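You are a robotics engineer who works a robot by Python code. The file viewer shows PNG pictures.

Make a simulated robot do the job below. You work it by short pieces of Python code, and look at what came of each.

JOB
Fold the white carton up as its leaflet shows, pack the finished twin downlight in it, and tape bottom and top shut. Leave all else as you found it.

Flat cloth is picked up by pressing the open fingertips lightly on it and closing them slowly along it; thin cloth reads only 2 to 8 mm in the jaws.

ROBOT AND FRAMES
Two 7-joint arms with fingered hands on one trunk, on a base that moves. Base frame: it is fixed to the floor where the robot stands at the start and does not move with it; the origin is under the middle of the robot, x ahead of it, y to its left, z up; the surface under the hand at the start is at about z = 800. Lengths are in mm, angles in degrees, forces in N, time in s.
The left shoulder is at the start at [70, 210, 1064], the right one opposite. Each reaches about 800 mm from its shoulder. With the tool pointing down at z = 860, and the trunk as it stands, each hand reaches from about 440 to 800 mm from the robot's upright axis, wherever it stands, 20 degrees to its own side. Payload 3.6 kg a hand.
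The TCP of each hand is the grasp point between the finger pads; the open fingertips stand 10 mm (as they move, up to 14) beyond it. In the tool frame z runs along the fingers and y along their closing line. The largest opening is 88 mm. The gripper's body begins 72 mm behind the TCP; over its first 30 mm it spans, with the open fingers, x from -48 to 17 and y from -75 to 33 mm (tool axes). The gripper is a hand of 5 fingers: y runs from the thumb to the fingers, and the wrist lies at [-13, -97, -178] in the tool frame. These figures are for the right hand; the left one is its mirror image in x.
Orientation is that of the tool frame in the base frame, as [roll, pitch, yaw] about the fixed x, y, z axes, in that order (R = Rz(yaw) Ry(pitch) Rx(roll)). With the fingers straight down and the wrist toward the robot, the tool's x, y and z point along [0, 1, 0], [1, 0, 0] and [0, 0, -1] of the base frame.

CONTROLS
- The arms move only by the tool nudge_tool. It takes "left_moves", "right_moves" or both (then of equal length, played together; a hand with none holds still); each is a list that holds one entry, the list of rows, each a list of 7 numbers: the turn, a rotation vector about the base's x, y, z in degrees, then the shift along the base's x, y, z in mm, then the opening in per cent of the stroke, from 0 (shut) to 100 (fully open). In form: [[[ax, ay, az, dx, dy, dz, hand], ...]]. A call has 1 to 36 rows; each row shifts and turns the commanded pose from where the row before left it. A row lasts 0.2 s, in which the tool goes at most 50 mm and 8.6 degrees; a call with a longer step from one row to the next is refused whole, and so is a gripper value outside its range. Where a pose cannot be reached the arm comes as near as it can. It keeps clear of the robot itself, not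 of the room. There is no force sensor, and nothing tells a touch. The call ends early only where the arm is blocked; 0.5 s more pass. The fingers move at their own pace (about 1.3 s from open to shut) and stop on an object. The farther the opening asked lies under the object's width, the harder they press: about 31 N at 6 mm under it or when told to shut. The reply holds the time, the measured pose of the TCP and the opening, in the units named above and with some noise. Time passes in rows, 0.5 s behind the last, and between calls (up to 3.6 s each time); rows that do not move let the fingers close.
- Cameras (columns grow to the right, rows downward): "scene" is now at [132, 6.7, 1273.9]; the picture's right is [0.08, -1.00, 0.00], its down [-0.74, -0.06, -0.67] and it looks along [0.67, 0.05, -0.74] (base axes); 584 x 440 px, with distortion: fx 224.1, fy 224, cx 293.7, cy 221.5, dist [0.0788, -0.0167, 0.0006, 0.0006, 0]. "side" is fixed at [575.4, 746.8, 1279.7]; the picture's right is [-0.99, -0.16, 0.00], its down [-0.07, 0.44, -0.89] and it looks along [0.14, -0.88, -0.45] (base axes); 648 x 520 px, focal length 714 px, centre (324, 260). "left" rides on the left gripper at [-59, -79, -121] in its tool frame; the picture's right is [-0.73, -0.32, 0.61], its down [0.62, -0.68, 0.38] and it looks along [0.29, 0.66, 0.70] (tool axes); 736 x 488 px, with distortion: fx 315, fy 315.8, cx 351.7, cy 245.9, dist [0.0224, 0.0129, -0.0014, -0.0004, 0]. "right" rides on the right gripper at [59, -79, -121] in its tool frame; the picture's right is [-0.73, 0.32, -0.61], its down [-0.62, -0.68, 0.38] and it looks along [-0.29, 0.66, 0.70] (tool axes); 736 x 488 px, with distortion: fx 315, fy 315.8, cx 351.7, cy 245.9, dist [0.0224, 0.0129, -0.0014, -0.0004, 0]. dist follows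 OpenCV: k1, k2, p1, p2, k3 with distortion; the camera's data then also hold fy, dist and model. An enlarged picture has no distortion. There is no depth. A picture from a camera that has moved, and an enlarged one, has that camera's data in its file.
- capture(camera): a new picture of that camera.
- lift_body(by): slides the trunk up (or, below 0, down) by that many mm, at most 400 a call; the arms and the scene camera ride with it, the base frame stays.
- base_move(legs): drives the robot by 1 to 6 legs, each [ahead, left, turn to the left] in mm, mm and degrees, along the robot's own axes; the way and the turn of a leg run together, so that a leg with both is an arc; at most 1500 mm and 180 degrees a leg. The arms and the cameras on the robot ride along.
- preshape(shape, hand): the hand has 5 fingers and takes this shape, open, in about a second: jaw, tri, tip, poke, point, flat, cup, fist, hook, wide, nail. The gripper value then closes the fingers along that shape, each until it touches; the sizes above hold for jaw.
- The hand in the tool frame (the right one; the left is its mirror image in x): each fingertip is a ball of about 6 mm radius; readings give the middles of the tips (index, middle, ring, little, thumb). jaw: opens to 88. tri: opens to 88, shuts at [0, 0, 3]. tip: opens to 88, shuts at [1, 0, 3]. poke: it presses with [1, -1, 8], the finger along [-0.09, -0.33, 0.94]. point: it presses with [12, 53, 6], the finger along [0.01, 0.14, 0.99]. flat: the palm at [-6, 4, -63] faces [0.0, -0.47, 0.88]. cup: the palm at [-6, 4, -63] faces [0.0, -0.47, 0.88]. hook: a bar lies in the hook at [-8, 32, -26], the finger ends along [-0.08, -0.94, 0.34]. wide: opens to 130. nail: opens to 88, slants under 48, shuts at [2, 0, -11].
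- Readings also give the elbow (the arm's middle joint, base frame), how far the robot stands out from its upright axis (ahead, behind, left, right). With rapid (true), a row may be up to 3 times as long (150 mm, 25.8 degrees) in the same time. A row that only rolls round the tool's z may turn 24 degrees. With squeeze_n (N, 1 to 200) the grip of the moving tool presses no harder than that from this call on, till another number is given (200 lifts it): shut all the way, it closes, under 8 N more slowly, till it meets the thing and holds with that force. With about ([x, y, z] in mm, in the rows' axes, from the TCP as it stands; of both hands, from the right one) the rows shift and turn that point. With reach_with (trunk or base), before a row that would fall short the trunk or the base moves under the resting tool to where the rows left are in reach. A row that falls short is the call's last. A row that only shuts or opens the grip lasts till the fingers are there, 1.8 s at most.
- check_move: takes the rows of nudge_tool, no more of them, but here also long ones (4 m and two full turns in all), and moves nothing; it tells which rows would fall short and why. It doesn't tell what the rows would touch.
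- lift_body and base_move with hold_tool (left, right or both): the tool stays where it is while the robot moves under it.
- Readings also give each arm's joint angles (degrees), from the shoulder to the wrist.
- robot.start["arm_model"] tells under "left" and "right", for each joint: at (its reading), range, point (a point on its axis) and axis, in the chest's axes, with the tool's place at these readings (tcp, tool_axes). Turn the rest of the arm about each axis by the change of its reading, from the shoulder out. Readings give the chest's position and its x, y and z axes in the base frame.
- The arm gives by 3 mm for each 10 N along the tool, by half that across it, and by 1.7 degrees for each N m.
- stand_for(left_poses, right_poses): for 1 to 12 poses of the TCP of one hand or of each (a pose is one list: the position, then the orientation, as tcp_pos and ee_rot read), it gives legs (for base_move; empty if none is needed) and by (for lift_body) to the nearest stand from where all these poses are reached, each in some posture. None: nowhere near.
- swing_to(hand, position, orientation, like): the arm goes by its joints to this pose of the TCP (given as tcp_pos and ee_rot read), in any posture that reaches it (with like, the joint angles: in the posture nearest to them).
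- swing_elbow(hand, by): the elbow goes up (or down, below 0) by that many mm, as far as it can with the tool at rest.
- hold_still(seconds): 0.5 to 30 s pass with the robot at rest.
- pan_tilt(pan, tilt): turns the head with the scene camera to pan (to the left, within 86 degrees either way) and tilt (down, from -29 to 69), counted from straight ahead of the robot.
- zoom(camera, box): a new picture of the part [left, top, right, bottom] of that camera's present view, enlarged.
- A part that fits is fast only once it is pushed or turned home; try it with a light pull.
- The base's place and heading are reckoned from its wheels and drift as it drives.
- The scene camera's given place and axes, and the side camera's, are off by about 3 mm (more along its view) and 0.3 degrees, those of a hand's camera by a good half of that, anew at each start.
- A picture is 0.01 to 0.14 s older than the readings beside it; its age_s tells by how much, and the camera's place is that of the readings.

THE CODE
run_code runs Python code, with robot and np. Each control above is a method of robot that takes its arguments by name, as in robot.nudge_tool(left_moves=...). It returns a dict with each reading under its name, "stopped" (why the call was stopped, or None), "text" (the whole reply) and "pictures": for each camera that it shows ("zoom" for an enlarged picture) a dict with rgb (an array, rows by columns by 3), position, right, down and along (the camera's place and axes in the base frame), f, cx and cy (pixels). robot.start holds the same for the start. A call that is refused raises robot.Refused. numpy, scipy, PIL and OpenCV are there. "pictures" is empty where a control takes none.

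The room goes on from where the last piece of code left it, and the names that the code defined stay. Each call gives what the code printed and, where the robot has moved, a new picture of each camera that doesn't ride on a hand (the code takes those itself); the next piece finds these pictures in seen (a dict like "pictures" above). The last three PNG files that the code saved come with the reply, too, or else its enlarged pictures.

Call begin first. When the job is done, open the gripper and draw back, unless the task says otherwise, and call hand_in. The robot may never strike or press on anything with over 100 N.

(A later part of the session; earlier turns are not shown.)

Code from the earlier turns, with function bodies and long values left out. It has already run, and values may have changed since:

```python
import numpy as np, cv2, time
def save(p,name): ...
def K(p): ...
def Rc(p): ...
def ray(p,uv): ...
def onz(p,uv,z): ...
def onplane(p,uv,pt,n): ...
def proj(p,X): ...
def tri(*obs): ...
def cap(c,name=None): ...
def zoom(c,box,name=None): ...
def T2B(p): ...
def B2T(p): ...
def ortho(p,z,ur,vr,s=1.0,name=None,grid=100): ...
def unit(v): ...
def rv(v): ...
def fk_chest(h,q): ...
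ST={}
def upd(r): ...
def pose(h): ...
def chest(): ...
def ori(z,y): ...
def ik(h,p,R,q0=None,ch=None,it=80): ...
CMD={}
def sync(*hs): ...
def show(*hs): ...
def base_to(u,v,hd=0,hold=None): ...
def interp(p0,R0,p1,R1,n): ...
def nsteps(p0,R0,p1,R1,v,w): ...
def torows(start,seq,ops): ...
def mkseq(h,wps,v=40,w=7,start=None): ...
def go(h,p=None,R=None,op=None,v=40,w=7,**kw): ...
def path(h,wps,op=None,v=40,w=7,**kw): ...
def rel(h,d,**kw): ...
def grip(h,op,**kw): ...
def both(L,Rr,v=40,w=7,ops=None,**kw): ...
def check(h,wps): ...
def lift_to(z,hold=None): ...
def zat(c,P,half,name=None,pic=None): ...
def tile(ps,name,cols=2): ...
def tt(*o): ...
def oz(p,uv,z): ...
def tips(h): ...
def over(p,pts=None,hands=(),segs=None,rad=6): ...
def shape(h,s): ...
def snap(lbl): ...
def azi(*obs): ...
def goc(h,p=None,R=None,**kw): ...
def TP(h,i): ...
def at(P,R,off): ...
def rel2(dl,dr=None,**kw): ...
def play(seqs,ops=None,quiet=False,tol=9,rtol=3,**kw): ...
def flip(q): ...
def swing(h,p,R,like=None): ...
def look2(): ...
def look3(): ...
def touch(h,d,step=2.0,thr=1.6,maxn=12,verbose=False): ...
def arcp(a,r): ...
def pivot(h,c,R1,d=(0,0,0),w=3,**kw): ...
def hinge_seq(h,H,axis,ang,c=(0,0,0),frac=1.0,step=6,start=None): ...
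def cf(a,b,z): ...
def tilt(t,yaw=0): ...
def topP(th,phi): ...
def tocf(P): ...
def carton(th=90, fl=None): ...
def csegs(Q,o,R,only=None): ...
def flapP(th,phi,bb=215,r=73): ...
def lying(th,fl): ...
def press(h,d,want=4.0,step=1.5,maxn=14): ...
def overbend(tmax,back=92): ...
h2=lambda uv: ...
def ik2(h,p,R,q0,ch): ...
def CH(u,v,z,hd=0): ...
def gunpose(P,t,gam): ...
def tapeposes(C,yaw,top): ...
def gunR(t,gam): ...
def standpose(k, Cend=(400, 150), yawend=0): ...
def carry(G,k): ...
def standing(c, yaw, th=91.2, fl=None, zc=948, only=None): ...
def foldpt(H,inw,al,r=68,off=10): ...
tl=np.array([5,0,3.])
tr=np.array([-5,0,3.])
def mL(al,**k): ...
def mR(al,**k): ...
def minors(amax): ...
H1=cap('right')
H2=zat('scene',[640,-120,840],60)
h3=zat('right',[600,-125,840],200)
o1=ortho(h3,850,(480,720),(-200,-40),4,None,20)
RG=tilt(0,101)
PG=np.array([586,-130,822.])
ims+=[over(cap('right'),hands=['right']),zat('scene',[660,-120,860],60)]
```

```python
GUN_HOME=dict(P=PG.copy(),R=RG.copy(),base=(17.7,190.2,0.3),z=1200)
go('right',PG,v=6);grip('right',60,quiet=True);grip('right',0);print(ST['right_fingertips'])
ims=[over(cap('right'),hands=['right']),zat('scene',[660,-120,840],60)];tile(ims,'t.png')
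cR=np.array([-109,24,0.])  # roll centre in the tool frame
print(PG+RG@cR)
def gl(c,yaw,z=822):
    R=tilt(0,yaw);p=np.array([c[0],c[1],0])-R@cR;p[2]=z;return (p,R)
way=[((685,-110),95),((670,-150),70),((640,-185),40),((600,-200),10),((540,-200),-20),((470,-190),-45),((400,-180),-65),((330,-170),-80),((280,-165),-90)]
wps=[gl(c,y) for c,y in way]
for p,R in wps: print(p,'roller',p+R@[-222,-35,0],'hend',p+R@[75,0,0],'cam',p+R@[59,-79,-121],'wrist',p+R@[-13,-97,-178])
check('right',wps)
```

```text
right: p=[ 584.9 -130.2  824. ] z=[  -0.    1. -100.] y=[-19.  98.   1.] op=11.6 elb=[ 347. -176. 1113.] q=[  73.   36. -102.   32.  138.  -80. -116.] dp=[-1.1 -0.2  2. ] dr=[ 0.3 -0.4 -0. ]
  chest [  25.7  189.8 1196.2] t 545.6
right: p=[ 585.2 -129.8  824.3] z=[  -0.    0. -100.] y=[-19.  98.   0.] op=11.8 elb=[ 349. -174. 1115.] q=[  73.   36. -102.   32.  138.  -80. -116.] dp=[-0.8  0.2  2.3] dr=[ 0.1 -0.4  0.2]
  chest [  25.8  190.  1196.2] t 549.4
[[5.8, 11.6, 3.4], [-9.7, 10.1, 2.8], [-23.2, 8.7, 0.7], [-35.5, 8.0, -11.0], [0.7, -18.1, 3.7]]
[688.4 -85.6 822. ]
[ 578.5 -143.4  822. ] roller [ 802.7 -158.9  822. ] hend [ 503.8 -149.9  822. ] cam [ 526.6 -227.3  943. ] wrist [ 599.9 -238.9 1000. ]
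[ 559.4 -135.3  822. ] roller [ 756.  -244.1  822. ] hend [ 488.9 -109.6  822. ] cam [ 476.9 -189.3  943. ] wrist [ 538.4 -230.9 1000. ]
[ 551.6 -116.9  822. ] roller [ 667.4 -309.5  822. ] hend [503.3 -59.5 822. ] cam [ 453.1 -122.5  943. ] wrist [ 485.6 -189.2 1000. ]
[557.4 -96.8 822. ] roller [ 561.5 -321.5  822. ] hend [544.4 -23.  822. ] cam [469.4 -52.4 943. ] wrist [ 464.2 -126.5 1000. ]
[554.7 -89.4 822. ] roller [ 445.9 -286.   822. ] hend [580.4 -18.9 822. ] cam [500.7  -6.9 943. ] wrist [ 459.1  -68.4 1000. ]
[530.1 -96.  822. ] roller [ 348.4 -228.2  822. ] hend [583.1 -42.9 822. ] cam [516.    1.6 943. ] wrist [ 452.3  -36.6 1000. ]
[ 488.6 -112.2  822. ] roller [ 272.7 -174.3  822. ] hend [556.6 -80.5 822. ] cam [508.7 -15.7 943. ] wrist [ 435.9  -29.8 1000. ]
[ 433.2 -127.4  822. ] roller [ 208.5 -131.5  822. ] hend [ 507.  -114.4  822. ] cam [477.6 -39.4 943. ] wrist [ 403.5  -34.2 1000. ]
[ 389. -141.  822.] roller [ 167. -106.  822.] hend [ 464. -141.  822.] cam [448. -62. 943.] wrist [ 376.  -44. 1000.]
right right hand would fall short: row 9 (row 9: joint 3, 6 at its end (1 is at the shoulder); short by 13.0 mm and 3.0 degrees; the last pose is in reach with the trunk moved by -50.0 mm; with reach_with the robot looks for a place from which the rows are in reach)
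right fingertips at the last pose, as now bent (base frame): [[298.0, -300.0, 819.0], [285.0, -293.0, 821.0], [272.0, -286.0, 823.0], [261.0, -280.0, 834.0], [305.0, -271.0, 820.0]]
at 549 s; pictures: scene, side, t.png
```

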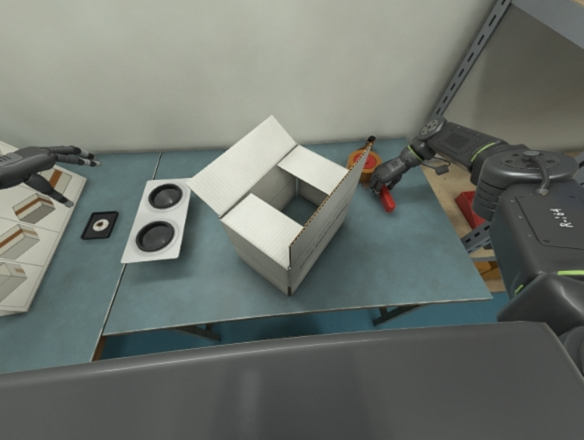

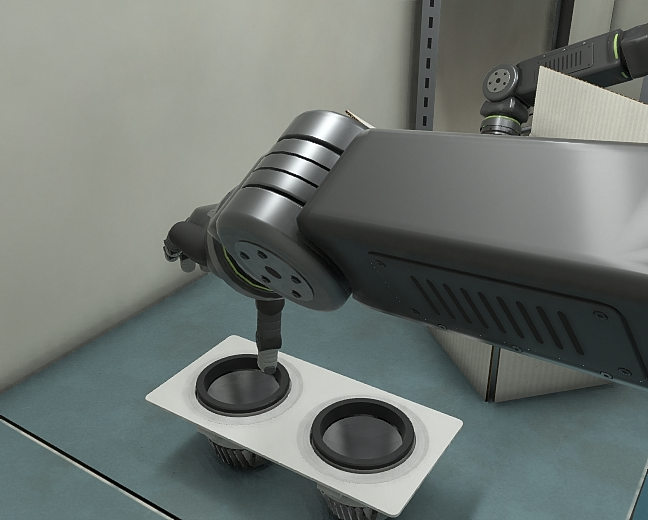

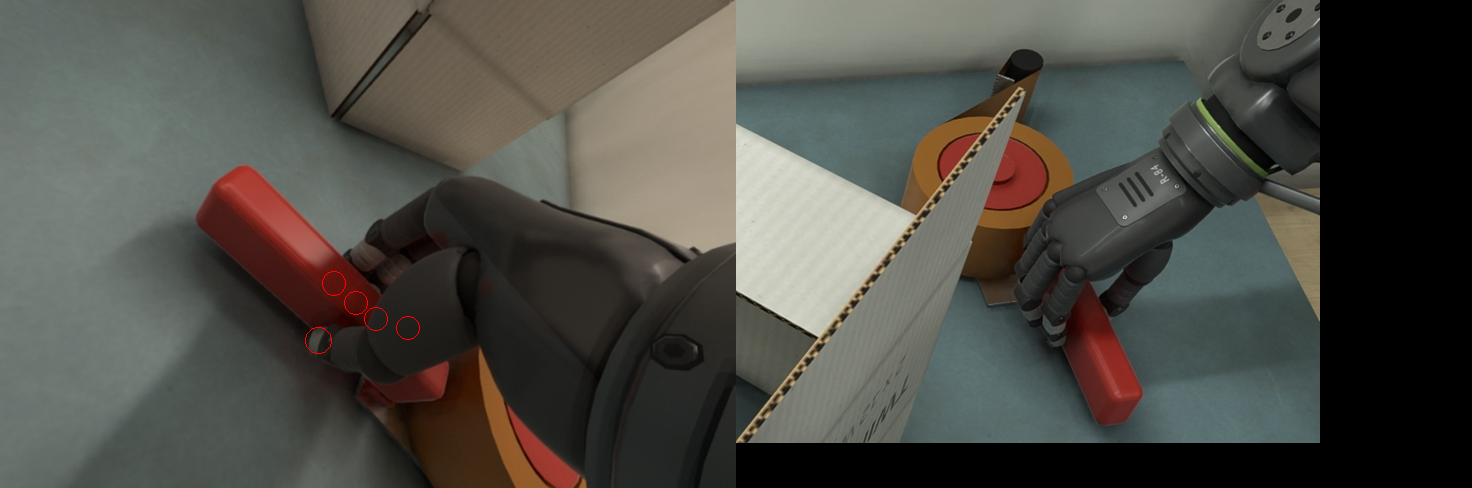

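```python
way=[((700,-130),90),((695,-195),60),((680,-245),30),((650,-258),0),((600,-250),-30),((520,-237),-55),((420,-232),-72)]
wps=[gl(c,y,823) for c,y in way]
check('right',wps)
path('right',wps[:4],v=14,w=3.5)
ims=[cap('scene'),cap('right')]
path('right',wps[4:],v=14,w=3.5)
tile(ims+[cap('scene'),over(cap('right'),hands=['right'])],'t.png');print(ST['right_fingertips'])
```

```text
right every row is in reach
right fingertips at the last pose, as now bent (base frame): [[404.0, -382.0, 820.0], [389.0, -380.0, 822.0], [375.0, -377.0, 824.0], [362.0, -375.0, 835.0], [402.0, -353.0, 821.0]]
right: p=[ 625.4 -148.2  824.1] z=[  -0.   -1. -100.] y=[100.   1.  -0.] op=8.0 elb=[ 309. -242. 1179.] q=[  88.   51. -127.   80.   55.  -24.   61.] dp=[-0.6  0.8  1.1] dr=[-0.3  0.1  0.5]
  chest [  23.8  190.9 1204.4] t 556.1
right: p=[ 517.  -174.6  824.3] z=[  -0.   -0. -100.] y=[ 32. -95.  -0.] op=7.8 elb=[ 292. -251. 1171.] q=[  84.   54. -119.   99.   48.  -80.  133.] dp=[0.8 0.9 1.3] dr=[-0.   0.1  0.4]
  chest [  23.8  191.  1204.7] t 561.1
[[5.2, 13.0, 3.8], [-9.7, 10.1, 2.8], [-23.8, 8.8, -0.6], [-36.6, 5.8, -11.4], [-0.8, -16.8, 3.5]]
at 561 s; pictures: scene, side, t.png
```

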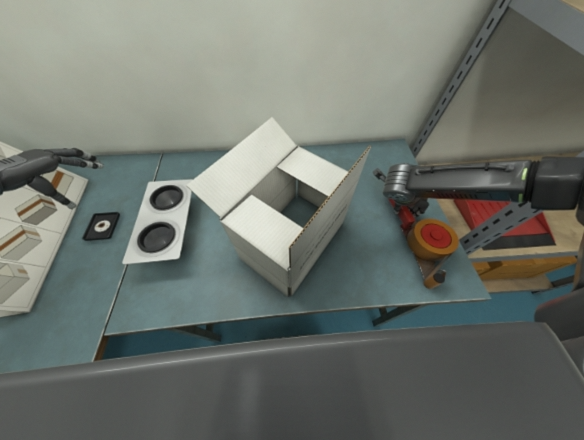

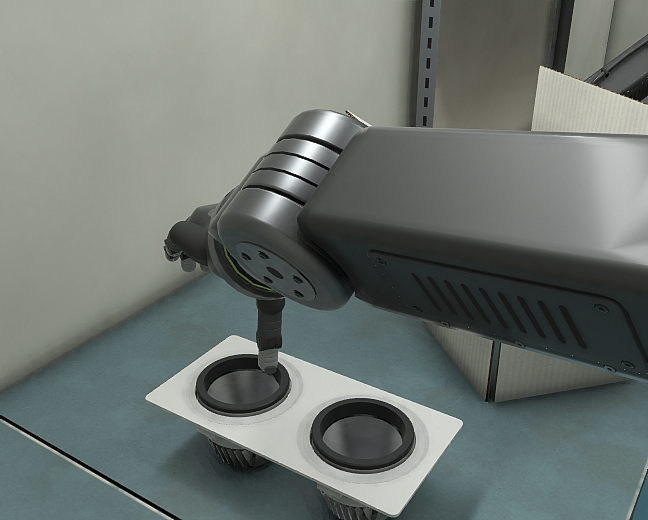

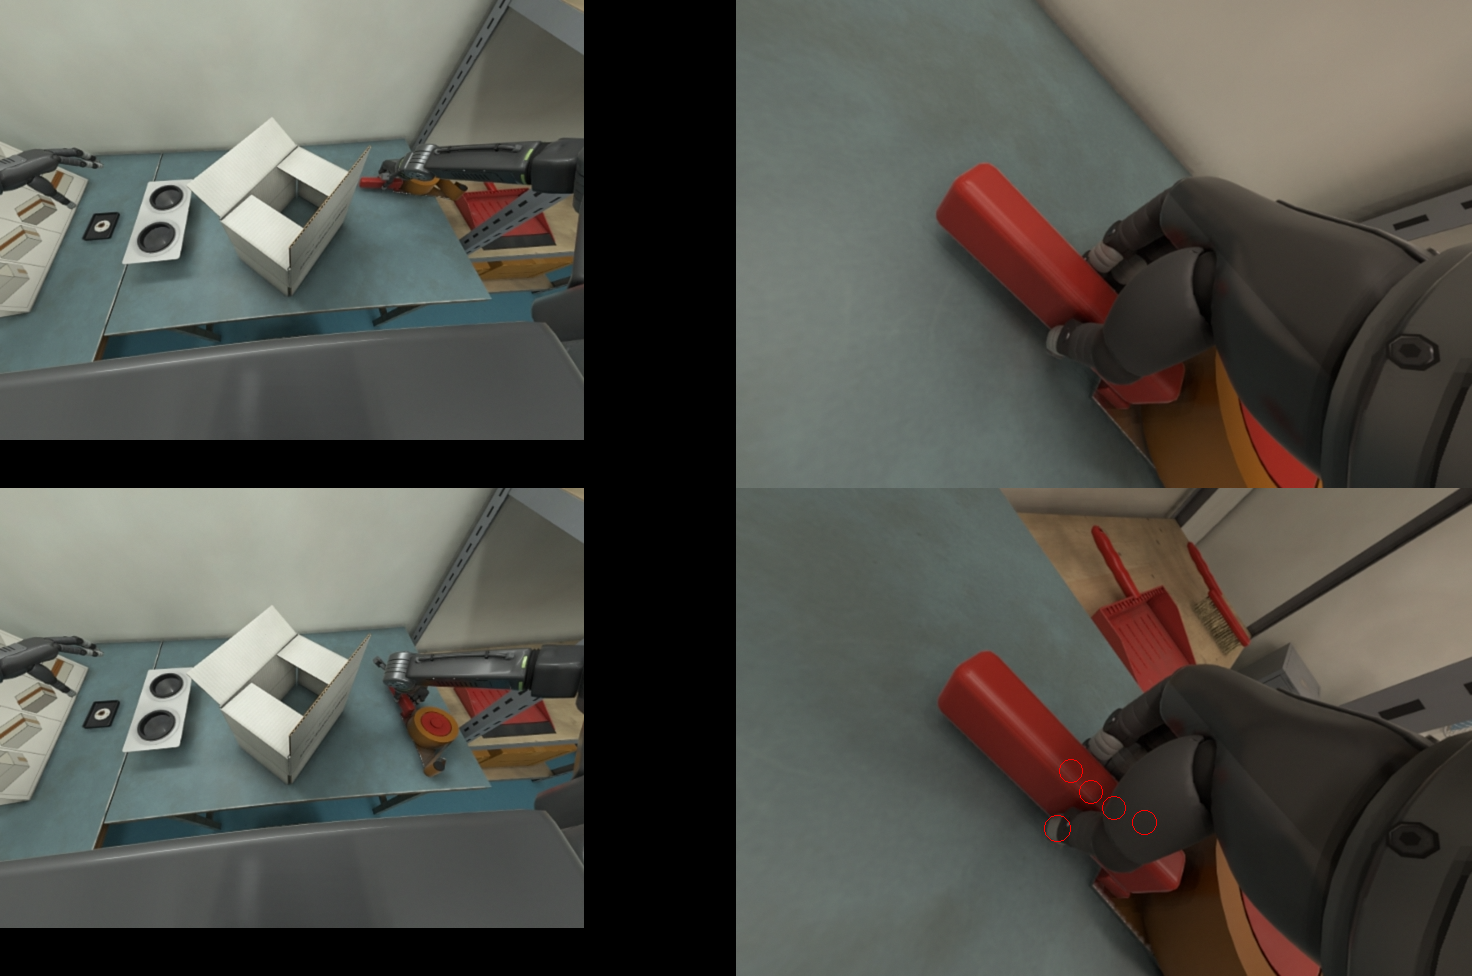

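```python
GPARK=(CMD['right'][0].copy(),CMD['right'][1].copy())
grip('right',70,quiet=True);rel('right',[0,0,60],v=15,quiet=True)
go('right',[470,-250,960],tilt(0,-20),quiet=True)
upd(robot.pan_tilt(pan=-35,tilt=58))
GS=zat('scene',[330,-205,830],48);GS2=zat('scene',[430,-200,830],85)
save(GS,'a.png');save(GS2,'b.png');show('right')
GH=cap('right','c.png')
```

```text
right: p=[ 468.6 -250.4  962. ] z=[  -0.   -1. -100.] y=[ 94. -34.   0.] op=61.9 elb=[ 100. -328. 1189.] q=[ 114.   96. -125.  120.   51.  -58.   57.] dp=[-1.4 -0.4  2. ] dr=[-0.3  0.  -0.1]
  chest [  23.1  188.9 1205. ] t 567.6
at 568 s; pictures: scene, side, a.png, b.png, c.png
```

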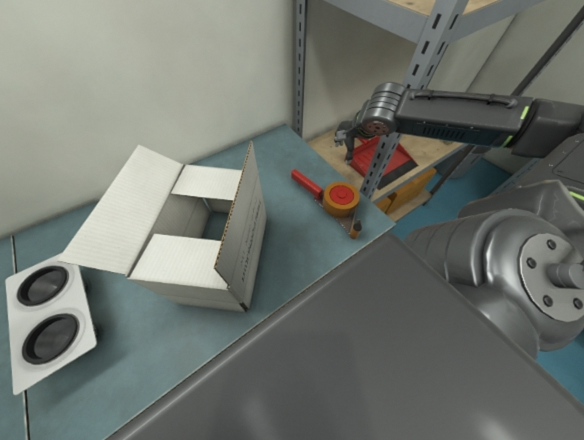

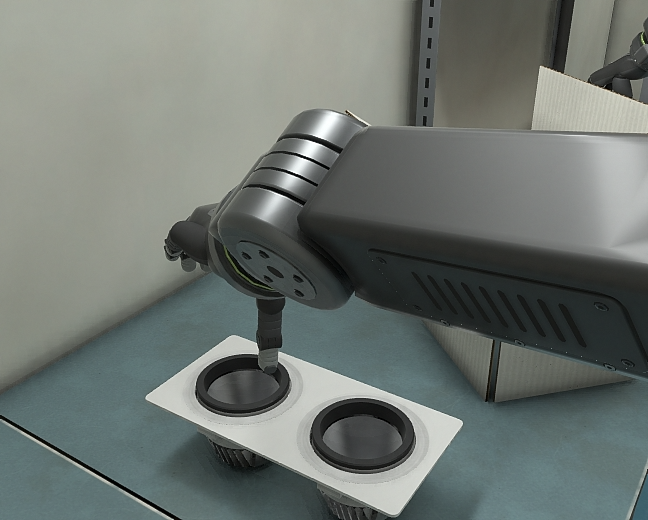

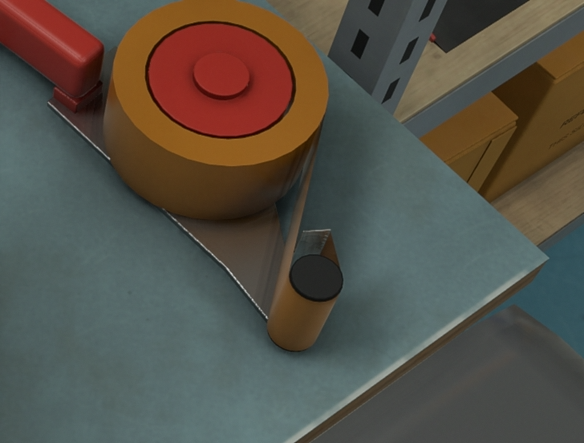

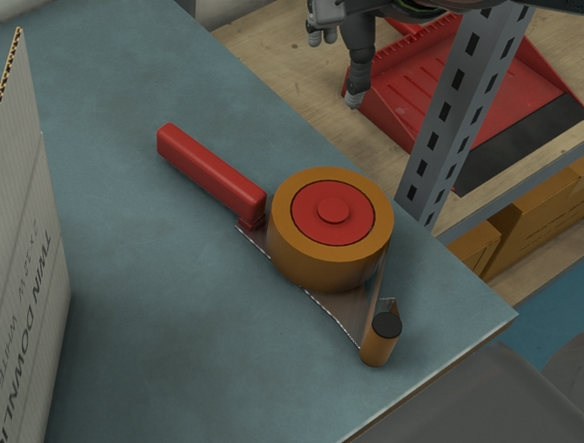

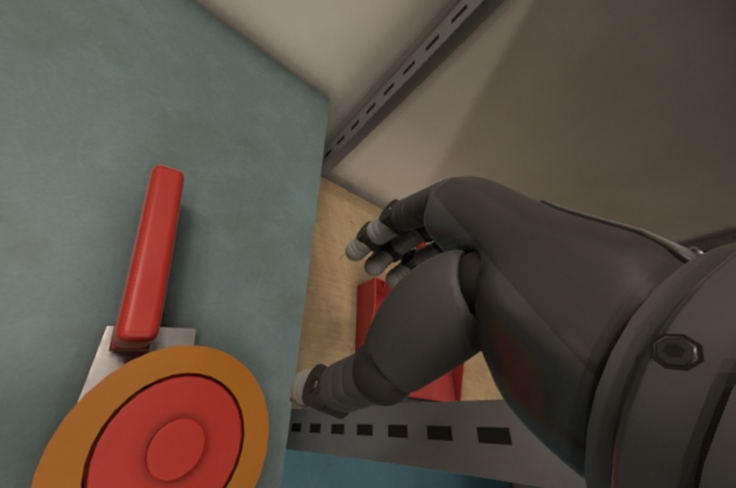

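```python
go('right',[440,-130,1130],tilt(0,10),quiet=True)
print('hub',tt((GS2,(334,209)),(GH,(176,450))),'hend',tt((GS2,(163,129)),(GH,(167,169))),'plate',tt((GS2,(236,227)),(GH,(106,327))))
a=ortho(GS,855,(270,480),(-320,-140),4,None,20);b=ortho(GS,803,(270,500),(-320,-140),4,None,20);c=ortho(GS2,843,(400,610),(-280,-100),4,None,20)
tile([a,b,c],'t.png',3)
```

```text
hub (array([ 405.6, -217. ,  863.4]), array([1.7, 1.7])) hend (array([ 586.8, -157.2,  842. ]), array([0.7, 0.7])) plate (array([ 471.9, -164.4,  804.1]), array([1.2, 1.2]))
at 569 s; pictures: scene, side
```

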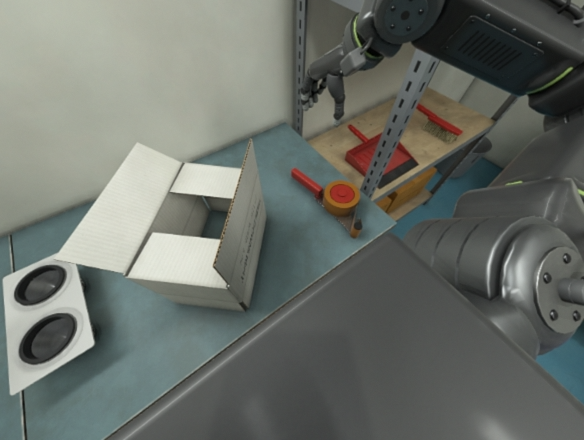

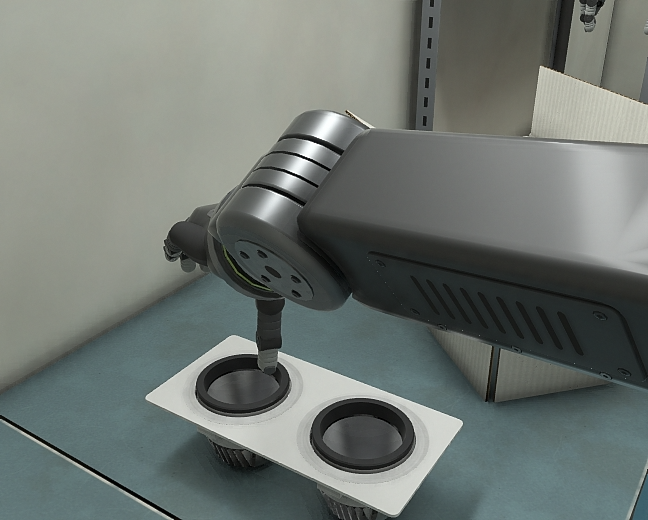

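```python
import os
print(a.shape,b.shape,c.shape,os.path.getmtime('t.png'),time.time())
tile([a,b,c],'gunmap.png',3)
```

```text
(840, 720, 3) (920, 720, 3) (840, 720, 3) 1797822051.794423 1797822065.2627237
at 569 s; pictures: none, as the robot has not moved
```

```python
tile([a,b],'g1.png',2);tile([c],'g2.png',1)
```

```text
at 569 s; pictures: g1.png, g2.png
```

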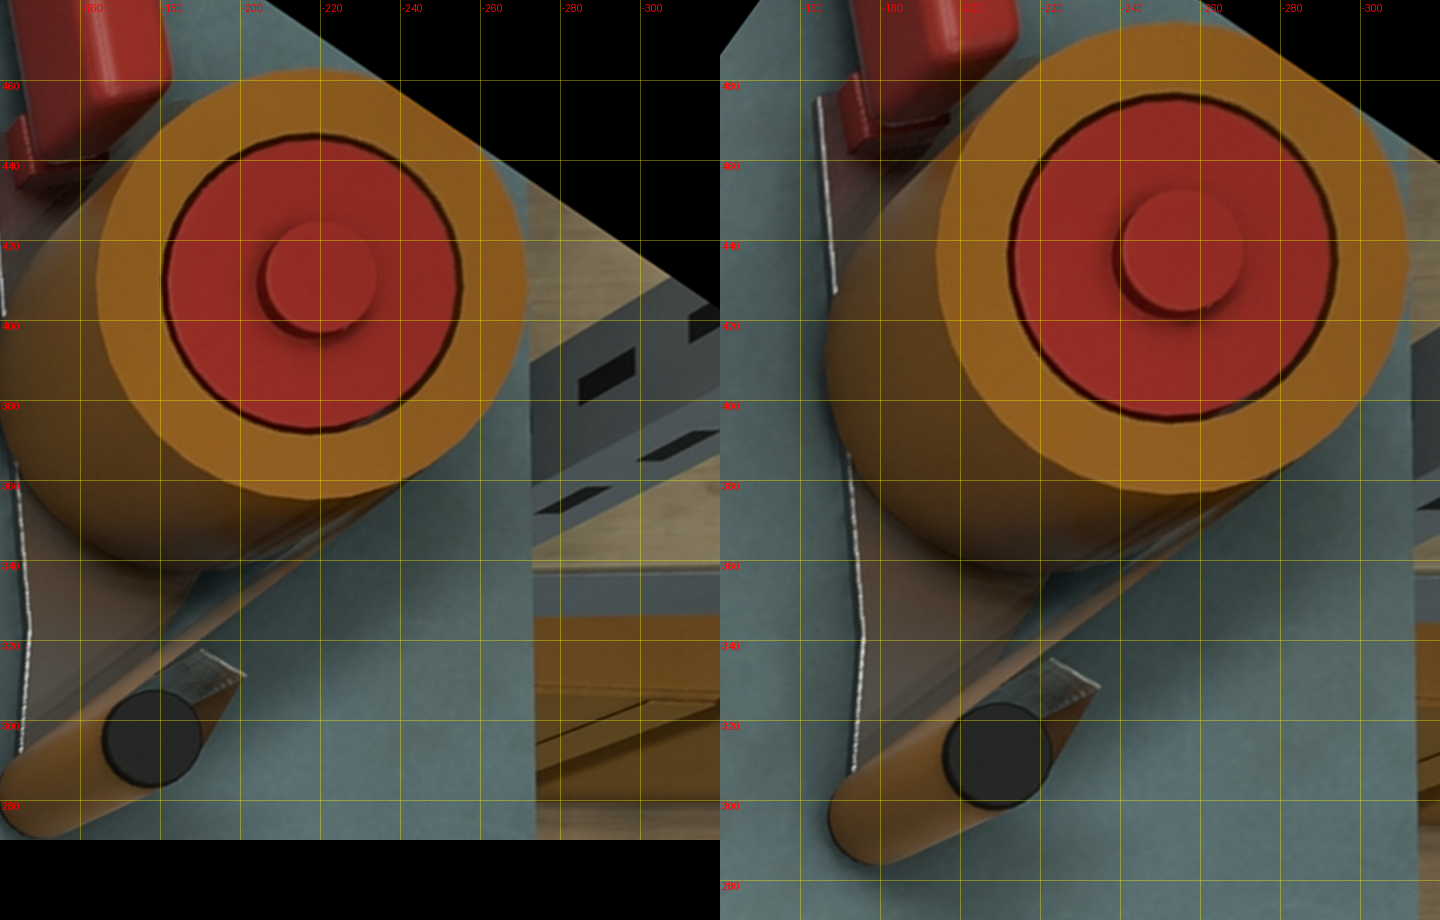

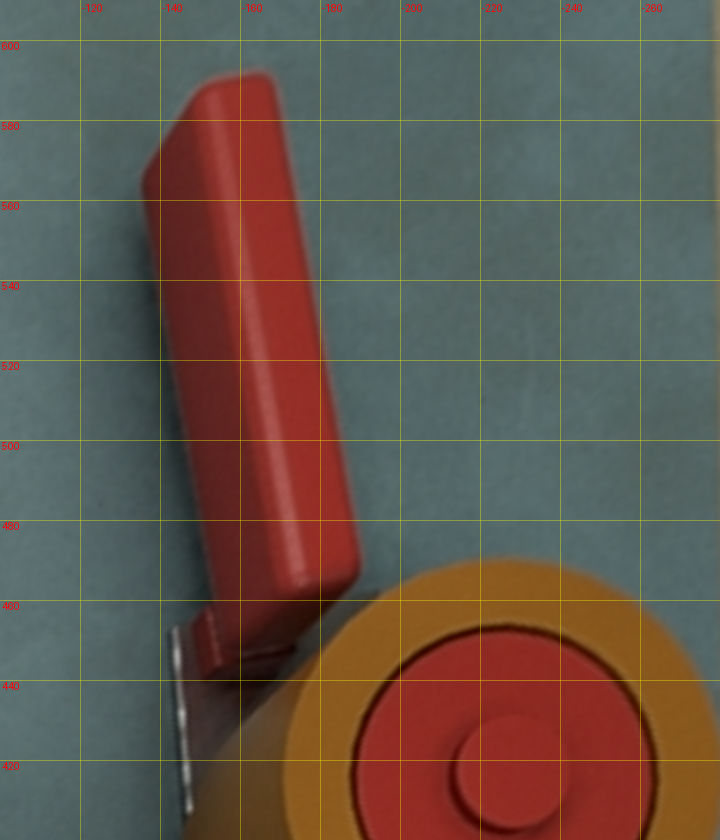

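```python
go('left',[420,560,1150],tilt(25,-60),quiet=True)
go('right',[440,-110,1130],tilt(15,40),op=0,quiet=True)
base_to(-110,200,0);lift_to(1270);upd(robot.pan_tilt(pan=-3,tilt=50));sync()
BC=np.array([450,160,0.]);BY=48.
def bfr():
    return rv([0,0,BY])@[0,-1,0.],rv([0,0,BY])@[1,0,0.]
def bp(e,n,z):
    E,N=bfr();return BC+E*e+N*n+[0,0,z]
b=zat('scene',[450,160,980],100)
S=standing(BC,BY,fl={'L1+':-55,'S0+':90,'S1+':90})
tile([over(b,segs=S)],'t.png',1)
E,N=bfr();HF=bp(0,91,1005);HN=bp(45,-91,1005)
def fL(al,t,r=62,off=12):
    R=tilt(t,-88);return (at(foldpt(HF,-N,al,r,off),R,tl),R)
wl=[fL(-80,50,100,12),fL(-62,50),fL(-30,45),fL(0,35),fL(45,20),fL(90,10,52,10)]
check('left',wl)
RsR=tilt(45,52)
check('right',[(at(bp(0,-130,985),RsR,tr),RsR),at(bp(0,-101,985),RsR,tr)])
```

```text
base [-105.5  198.2    0. ] 1.1999999999999993 None
left left hand would fall short: row 1, 2 (row 1: joint 6 at its end (1 is at the shoulder); short by 72.0 mm and 6.0 degrees; another posture of the arm reaches the last pose; with reach_with the robot looks for a place from which the rows are in reach)
left fingertips at the last pose, as now bent (base frame): [[484.0, -61.0, 1023.0], [495.0, -70.0, 1023.0], [509.0, -74.0, 1027.0], [522.0, -75.0, 1042.0], [524.0, 25.0, 1008.0]]
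right every row is in reach
right fingertips at the last pose, as now bent (base frame): [[376.0, -72.0, 984.0], [385.0, -85.0, 986.0], [392.0, -97.0, 989.0], [392.0, -111.0, 997.0], [382.0, -76.0, 995.0]]
at 579 s; pictures: scene, side, t.png
```

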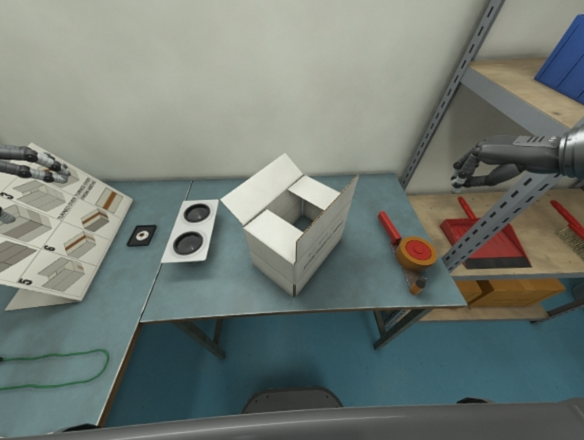

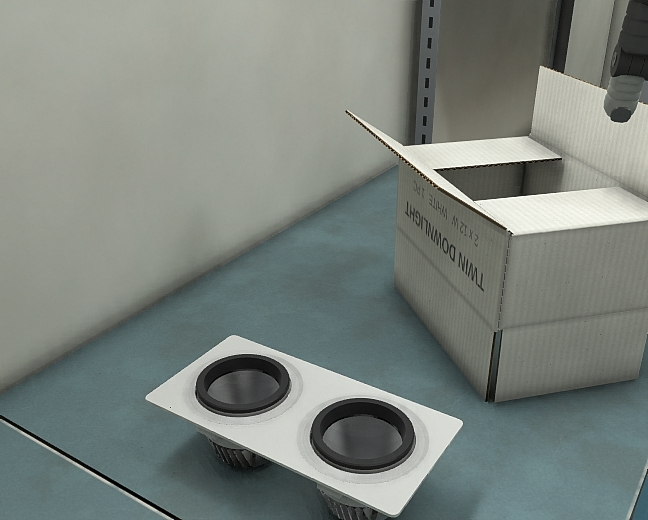

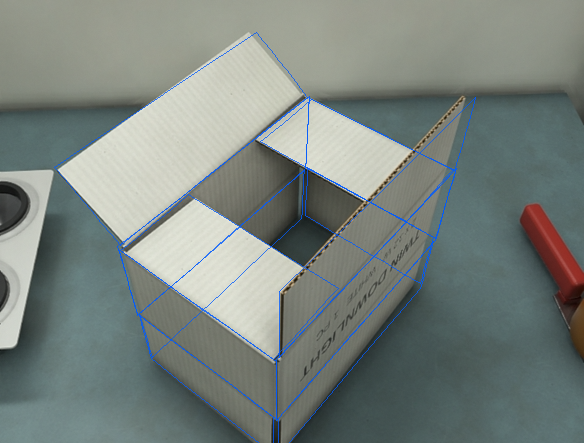

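```python
BC=np.array([450,162,0.]);E,N=bfr();HF=bp(-70,91,1005)
def fL(al,t,r=62,off=12,yaw=-72):
    R=tilt(t,yaw);return (at(foldpt(HF,-N,al,r,off),R,tl),R)
wl=[fL(-80,50,105,12),fL(-66,50,80),fL(-55,50),fL(-42,48),fL(-30,45),fL(-15,40),fL(0,35),fL(15,30),fL(30,25),fL(45,20),fL(60,15,58),fL(75,10,55,11),fL(86,8,52,10)]
r1=check('left',wl)
wr=[(at(bp(-70,-150,1000),RsR,tr),RsR),at(bp(-70,-106,982),RsR,tr)]
r2=check('right',wr)
if 'every row' in r1['text'] and 'every row' in r2['text']:
    both((wl[0][0]+[0,40,40],wl[0][1]),wr[0],ops={'left':0,'right':0},quiet=True,squeeze_n=10);sync()
    both(wl[0],(wr[1],RsR),v=10)
    b=zat('scene',[420,200,980],100);tile([over(b,hands=['left','right']),cap('right'),cap('left')],'t.png')
```

```text
left every row is in reach
left fingertips at the last pose, as now bent (base frame): [[469.0, -1.0, 1025.0], [482.0, -6.0, 1025.0], [496.0, -7.0, 1029.0], [509.0, -4.0, 1044.0], [484.0, 94.0, 1014.0]]
right every row is in reach
right fingertips at the last pose, as now bent (base frame): [[345.0, -8.0, 981.0], [353.0, -21.0, 983.0], [360.0, -33.0, 986.0], [360.0, -47.0, 994.0], [350.0, -12.0, 992.0]]
left: p=[ 521.5  355.2 1014.3] z=[ 24. -72. -65.] y=[ 20. -62.  76.] op=15.1 elb=[ 195.  571. 1149.] q=[ 61.  35. -74.  47. -11.  62.  72.] dp=[-2.5 -0.3  1. ] dr=[ 0.4 -0.1  0.1]
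right: p=[320.9 131.7 983.6] z=[ 44.  56. -71.] y=[43. 56. 71.] op=0.0 elb=[  73. -267. 1137.] q=[ 36.  62. -77. 123. -72. -15. 124.] dp=[-0.9  0.2 -0.5] dr=[ 0.  -0.1  0.1]
  chest [-106.1  198.1 1270.9] t 586.2
at 589 s; pictures: scene, side, t.png
```

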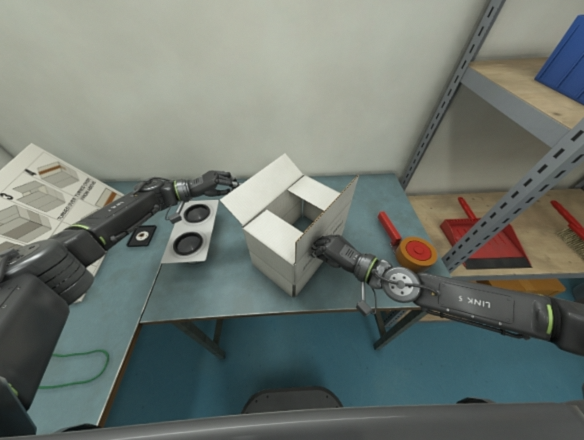

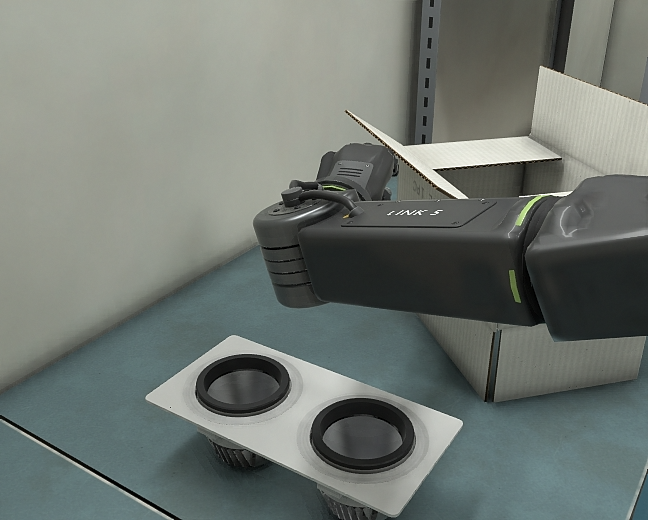

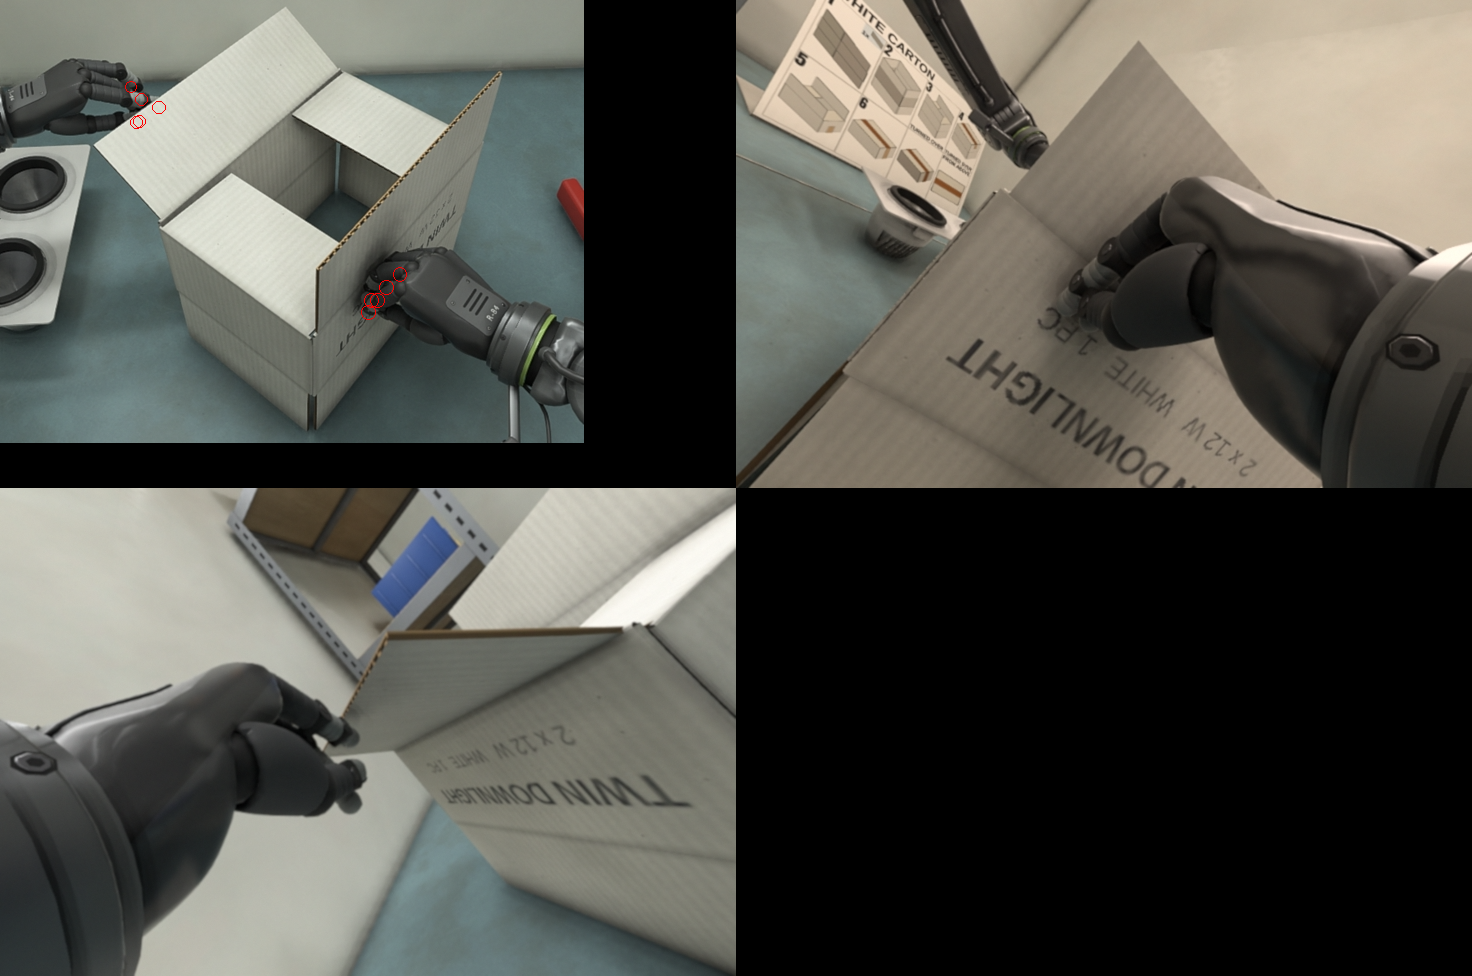

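```python
grip('left',40,quiet=True,squeeze_n=200);grip('left',8,quiet=True);print(ST['left_fingertips'])
rel('right',N*3,v=3,quiet=True)
path('left',wl[1:8],v=12,w=4)
ims=[over(zat('scene',[420,200,1000],100),hands=['left','right']),cap('left')]
path('left',wl[8:],v=12,w=4)
ims+=[over(zat('scene',[420,200,1000],100),hands=['left','right']),cap('left')];tile(ims,'t.png')
```

```text
[[-5.8, 7.9, 3.8], [9.2, 7.8, 3.0], [23.0, 9.6, 0.8], [36.7, 12.3, -9.7], [0.1, -5.6, 1.2]]
left: p=[ 451.5  276.4 1075.5] z=[ 16. -48. -87.] y=[ 27. -82.  50.] op=4.8 elb=[ 182.  621. 1248.] q=[ 85.  48. -98.  92. -30.  28. 108.] dp=[0.8 3.3 4.9] dr=[-0.1 -0.   0.5]
  chest [-106.2  198.1 1270.9] t 598.3
STOP/NOTE: stopped in row 7 (left hand): the arm was blocked; the commanded pose is now the measured one [] {'stopped in row 7 (left hand)': 'the arm was blocked; the commanded pose is now the measured one'}
left: p=[ 441.1  258.4 1070.8] z=[ 12. -28. -95.] y=[ 31. -90.  30.] op=4.8 elb=[ 204.  595. 1307.] q=[ 102.   41. -117.   96.  -39.   23.  126.] dp=[21.4 21.2 49.2] dr=[-8.8 -4.1  1.3]
  chest [-106.4  198.4 1270.9] t 600.5
Traceback (most recent call last):
  File "code88", line 6, in <module>
    path('left',wl[8:],v=12,w=4)
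    ~~~~^^^^^^^^^^^^^^^^^^^^^^^^
  File "code8", line 37, in path
    return play({h:mkseq(h,wps,v,w)},None if op is None else {h:op},**kw)
  File "code25", line 17, in play
    sync(*seqs);raise RuntimeError('stopped or off course')
                ^^^^^^^^^^^^^^^^^^^^^^^^^^^^^^^^^^^^^^^^^^^
RuntimeError: stopped or off course
at 601 s; pictures: scene, side, 727_zoom.png
```

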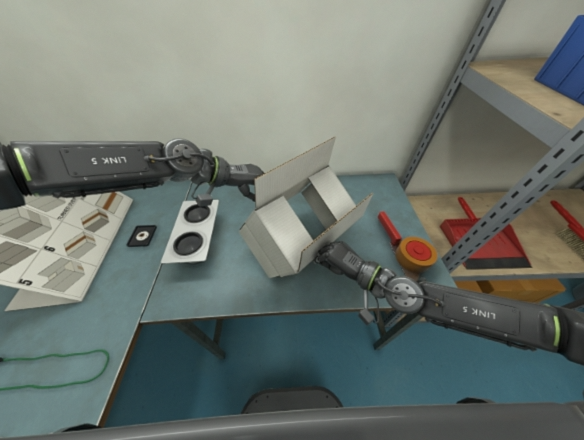

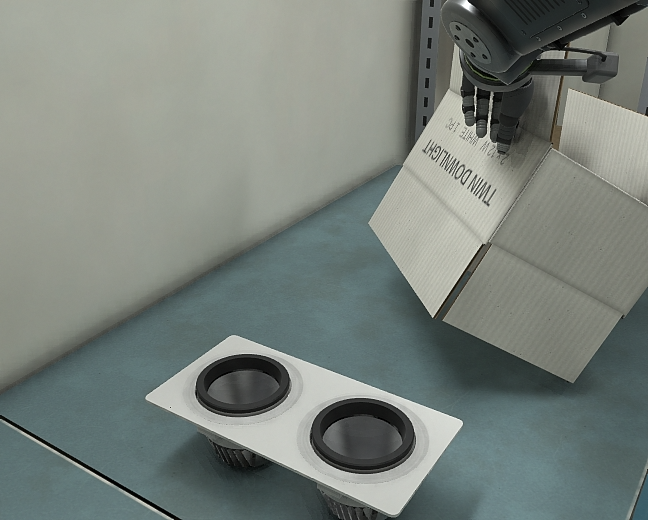

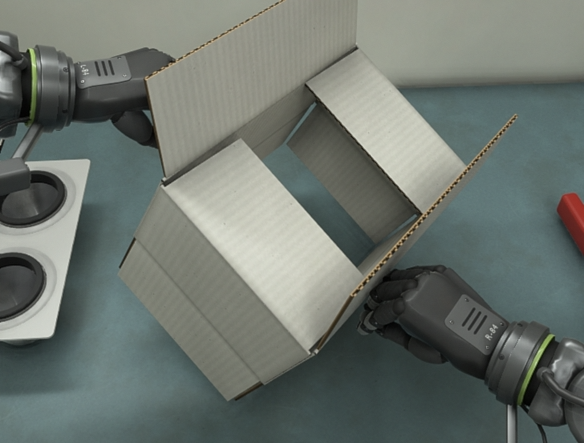

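```python
sync('left');show();print(tips('left'),tips('right'))
b=zat('scene',[420,200,980],120);c=cap('side')
tile([over(b,hands=['left','right']),over(c,hands=['left']),cap('left'),cap('right')],'t.png')
```

```text
left: p=[ 441.1  258.4 1070.8] z=[ 12. -28. -95.] y=[ 31. -90.  30.] op=4.8 elb=[ 204.  595. 1307.] q=[ 102.   41. -117.   96.  -39.   23.  126.] dp=[0. 0. 0.] dr=[0. 0. 0.]
right: p=[309.2 126.3 977. ] z=[ 45.  56. -70.] y=[45. 54. 71.] op=0.0 elb=[  60. -271. 1138.] q=[ 32.  64. -76. 124. -77. -17. 127.] dp=[-14.6  -7.5  -7.1] dr=[ 0.8  0.  -1.1]
  chest [-106.4  198.4 1270.9] t 600.5
[[ 441.6  241.6 1069.7]
 [ 452.8  253.  1068.9]
 [ 465.9  257.8 1073.2]
 [ 476.9  263.7 1083.8]
 [ 438.2  267.2 1066. ]] [[306.2 129.1 974.2]
 [309.8 113.6 971.5]
 [320.1 107.5 972.1]
 [332.8  98.2 984. ]
 [311.4 125.7 976.1]]
at 601 s; pictures: t.png
```

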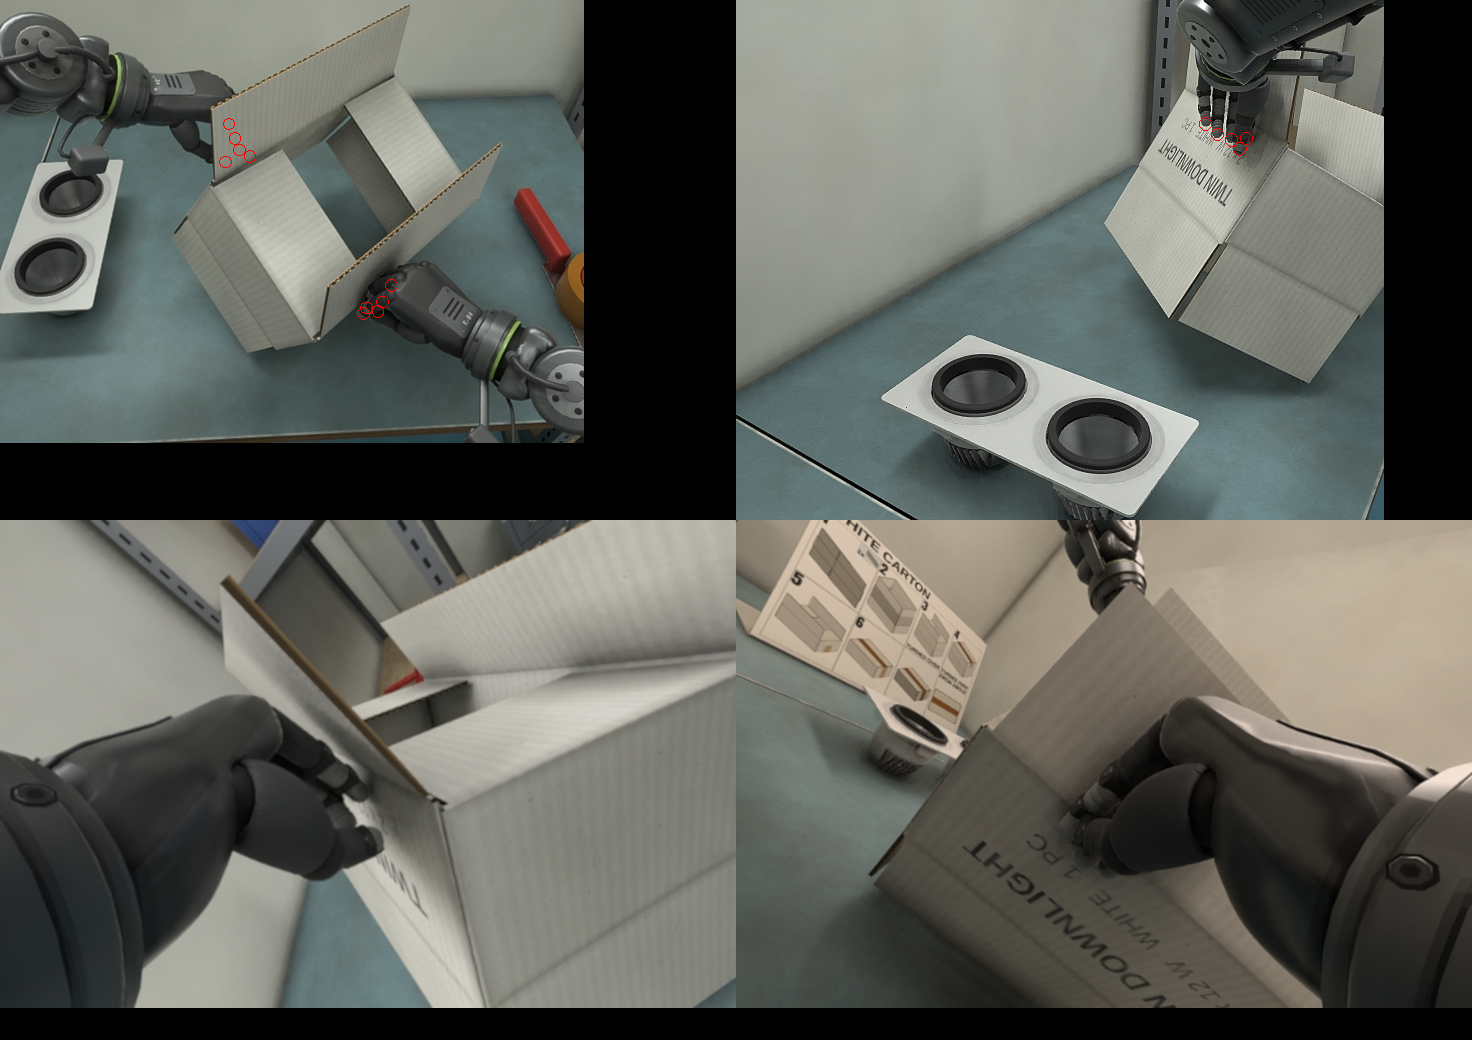

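```python
sync('right');PR=CMD['right'][0].copy();PL=CMD['left'][0].copy();d=PL-PR;dist=np.linalg.norm(d);el=np.degrees(np.arcsin(d[2]/dist));hd=unit(d*[1,1,0]);print(dist,el)
def lev(k,relief):
    e=np.radians(el+(3-el)*k);pr=PR+[0,0,12*k]
    return pr+(dist+relief)*(hd*np.cos(e)+np.array([0,0,np.sin(e)])),pr
ims=[]
for k,rl in ((0.15,5),(0.5,7)):
    pl,pr=lev(k,rl);both((pl,None),(pr,None),v=5,tol=25);print(np.linalg.norm(pose('left')[0]-pose('right')[0]),ST['right_fingertips'])
    ims+=[cap('side'),zat('scene',[420,200,980],120)]
tile(ims,'t.png')
```

```text
208.9759316285012 26.670278842358965
left: p=[ 445.5  262.2 1062.1] z=[ 11. -29. -95.] y=[ 31. -90.  31.] op=11.9 elb=[ 201.  594. 1296.] q=[  99.   41. -115.   94.  -38.   24.  124.] dp=[-2.7 -3.4 -0.7] dr=[-0.4  0.4  0.1]
right: p=[311.1 127.5 978.8] z=[ 45.  56. -70.] y=[44. 54. 71.] op=0.0 elb=[  62. -270. 1139.] q=[ 33.  64. -76. 124. -75. -16. 126.] dp=[1.8 1.3 0. ] dr=[-0.2 -0.1  0.2]
  chest [-106.1  197.9 1270.9] t 601.8
207.68972049670623 [[2.6, -1.7, 2.2], [-7.8, -10.3, -2.2], [-23.1, -5.9, -2.0], [-35.9, 0.4, -10.1], [-0.8, 0.6, -0.5]]
left: p=[ 454.3  270.4 1038.1] z=[ 11. -28. -95.] y=[ 31. -90.  30.] op=7.8 elb=[ 207.  595. 1278.] q=[  94.   41. -113.   90.  -38.   25.  119.] dp=[-2.4 -3.7 -0.2] dr=[-0.2  0.5  0. ]
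right: p=[312.2 127.6 982.8] z=[ 44.  56. -70.] y=[44. 55. 71.] op=0.0 elb=[  61. -271. 1142.] q=[ 34.  64. -76. 125. -73. -16. 124.] dp=[ 3.   1.4 -0.2] dr=[-0.3  0.1  0.3]
  chest [-106.5  198.3 1271. ] t 604.4
208.86287367552907 [[2.6, -1.7, 2.2], [-7.8, -10.3, -2.2], [-21.9, -6.6, -1.4], [-35.9, 0.4, -10.1], [-0.8, 0.6, -0.5]]
at 604 s; pictures: scene, side, t.png
```

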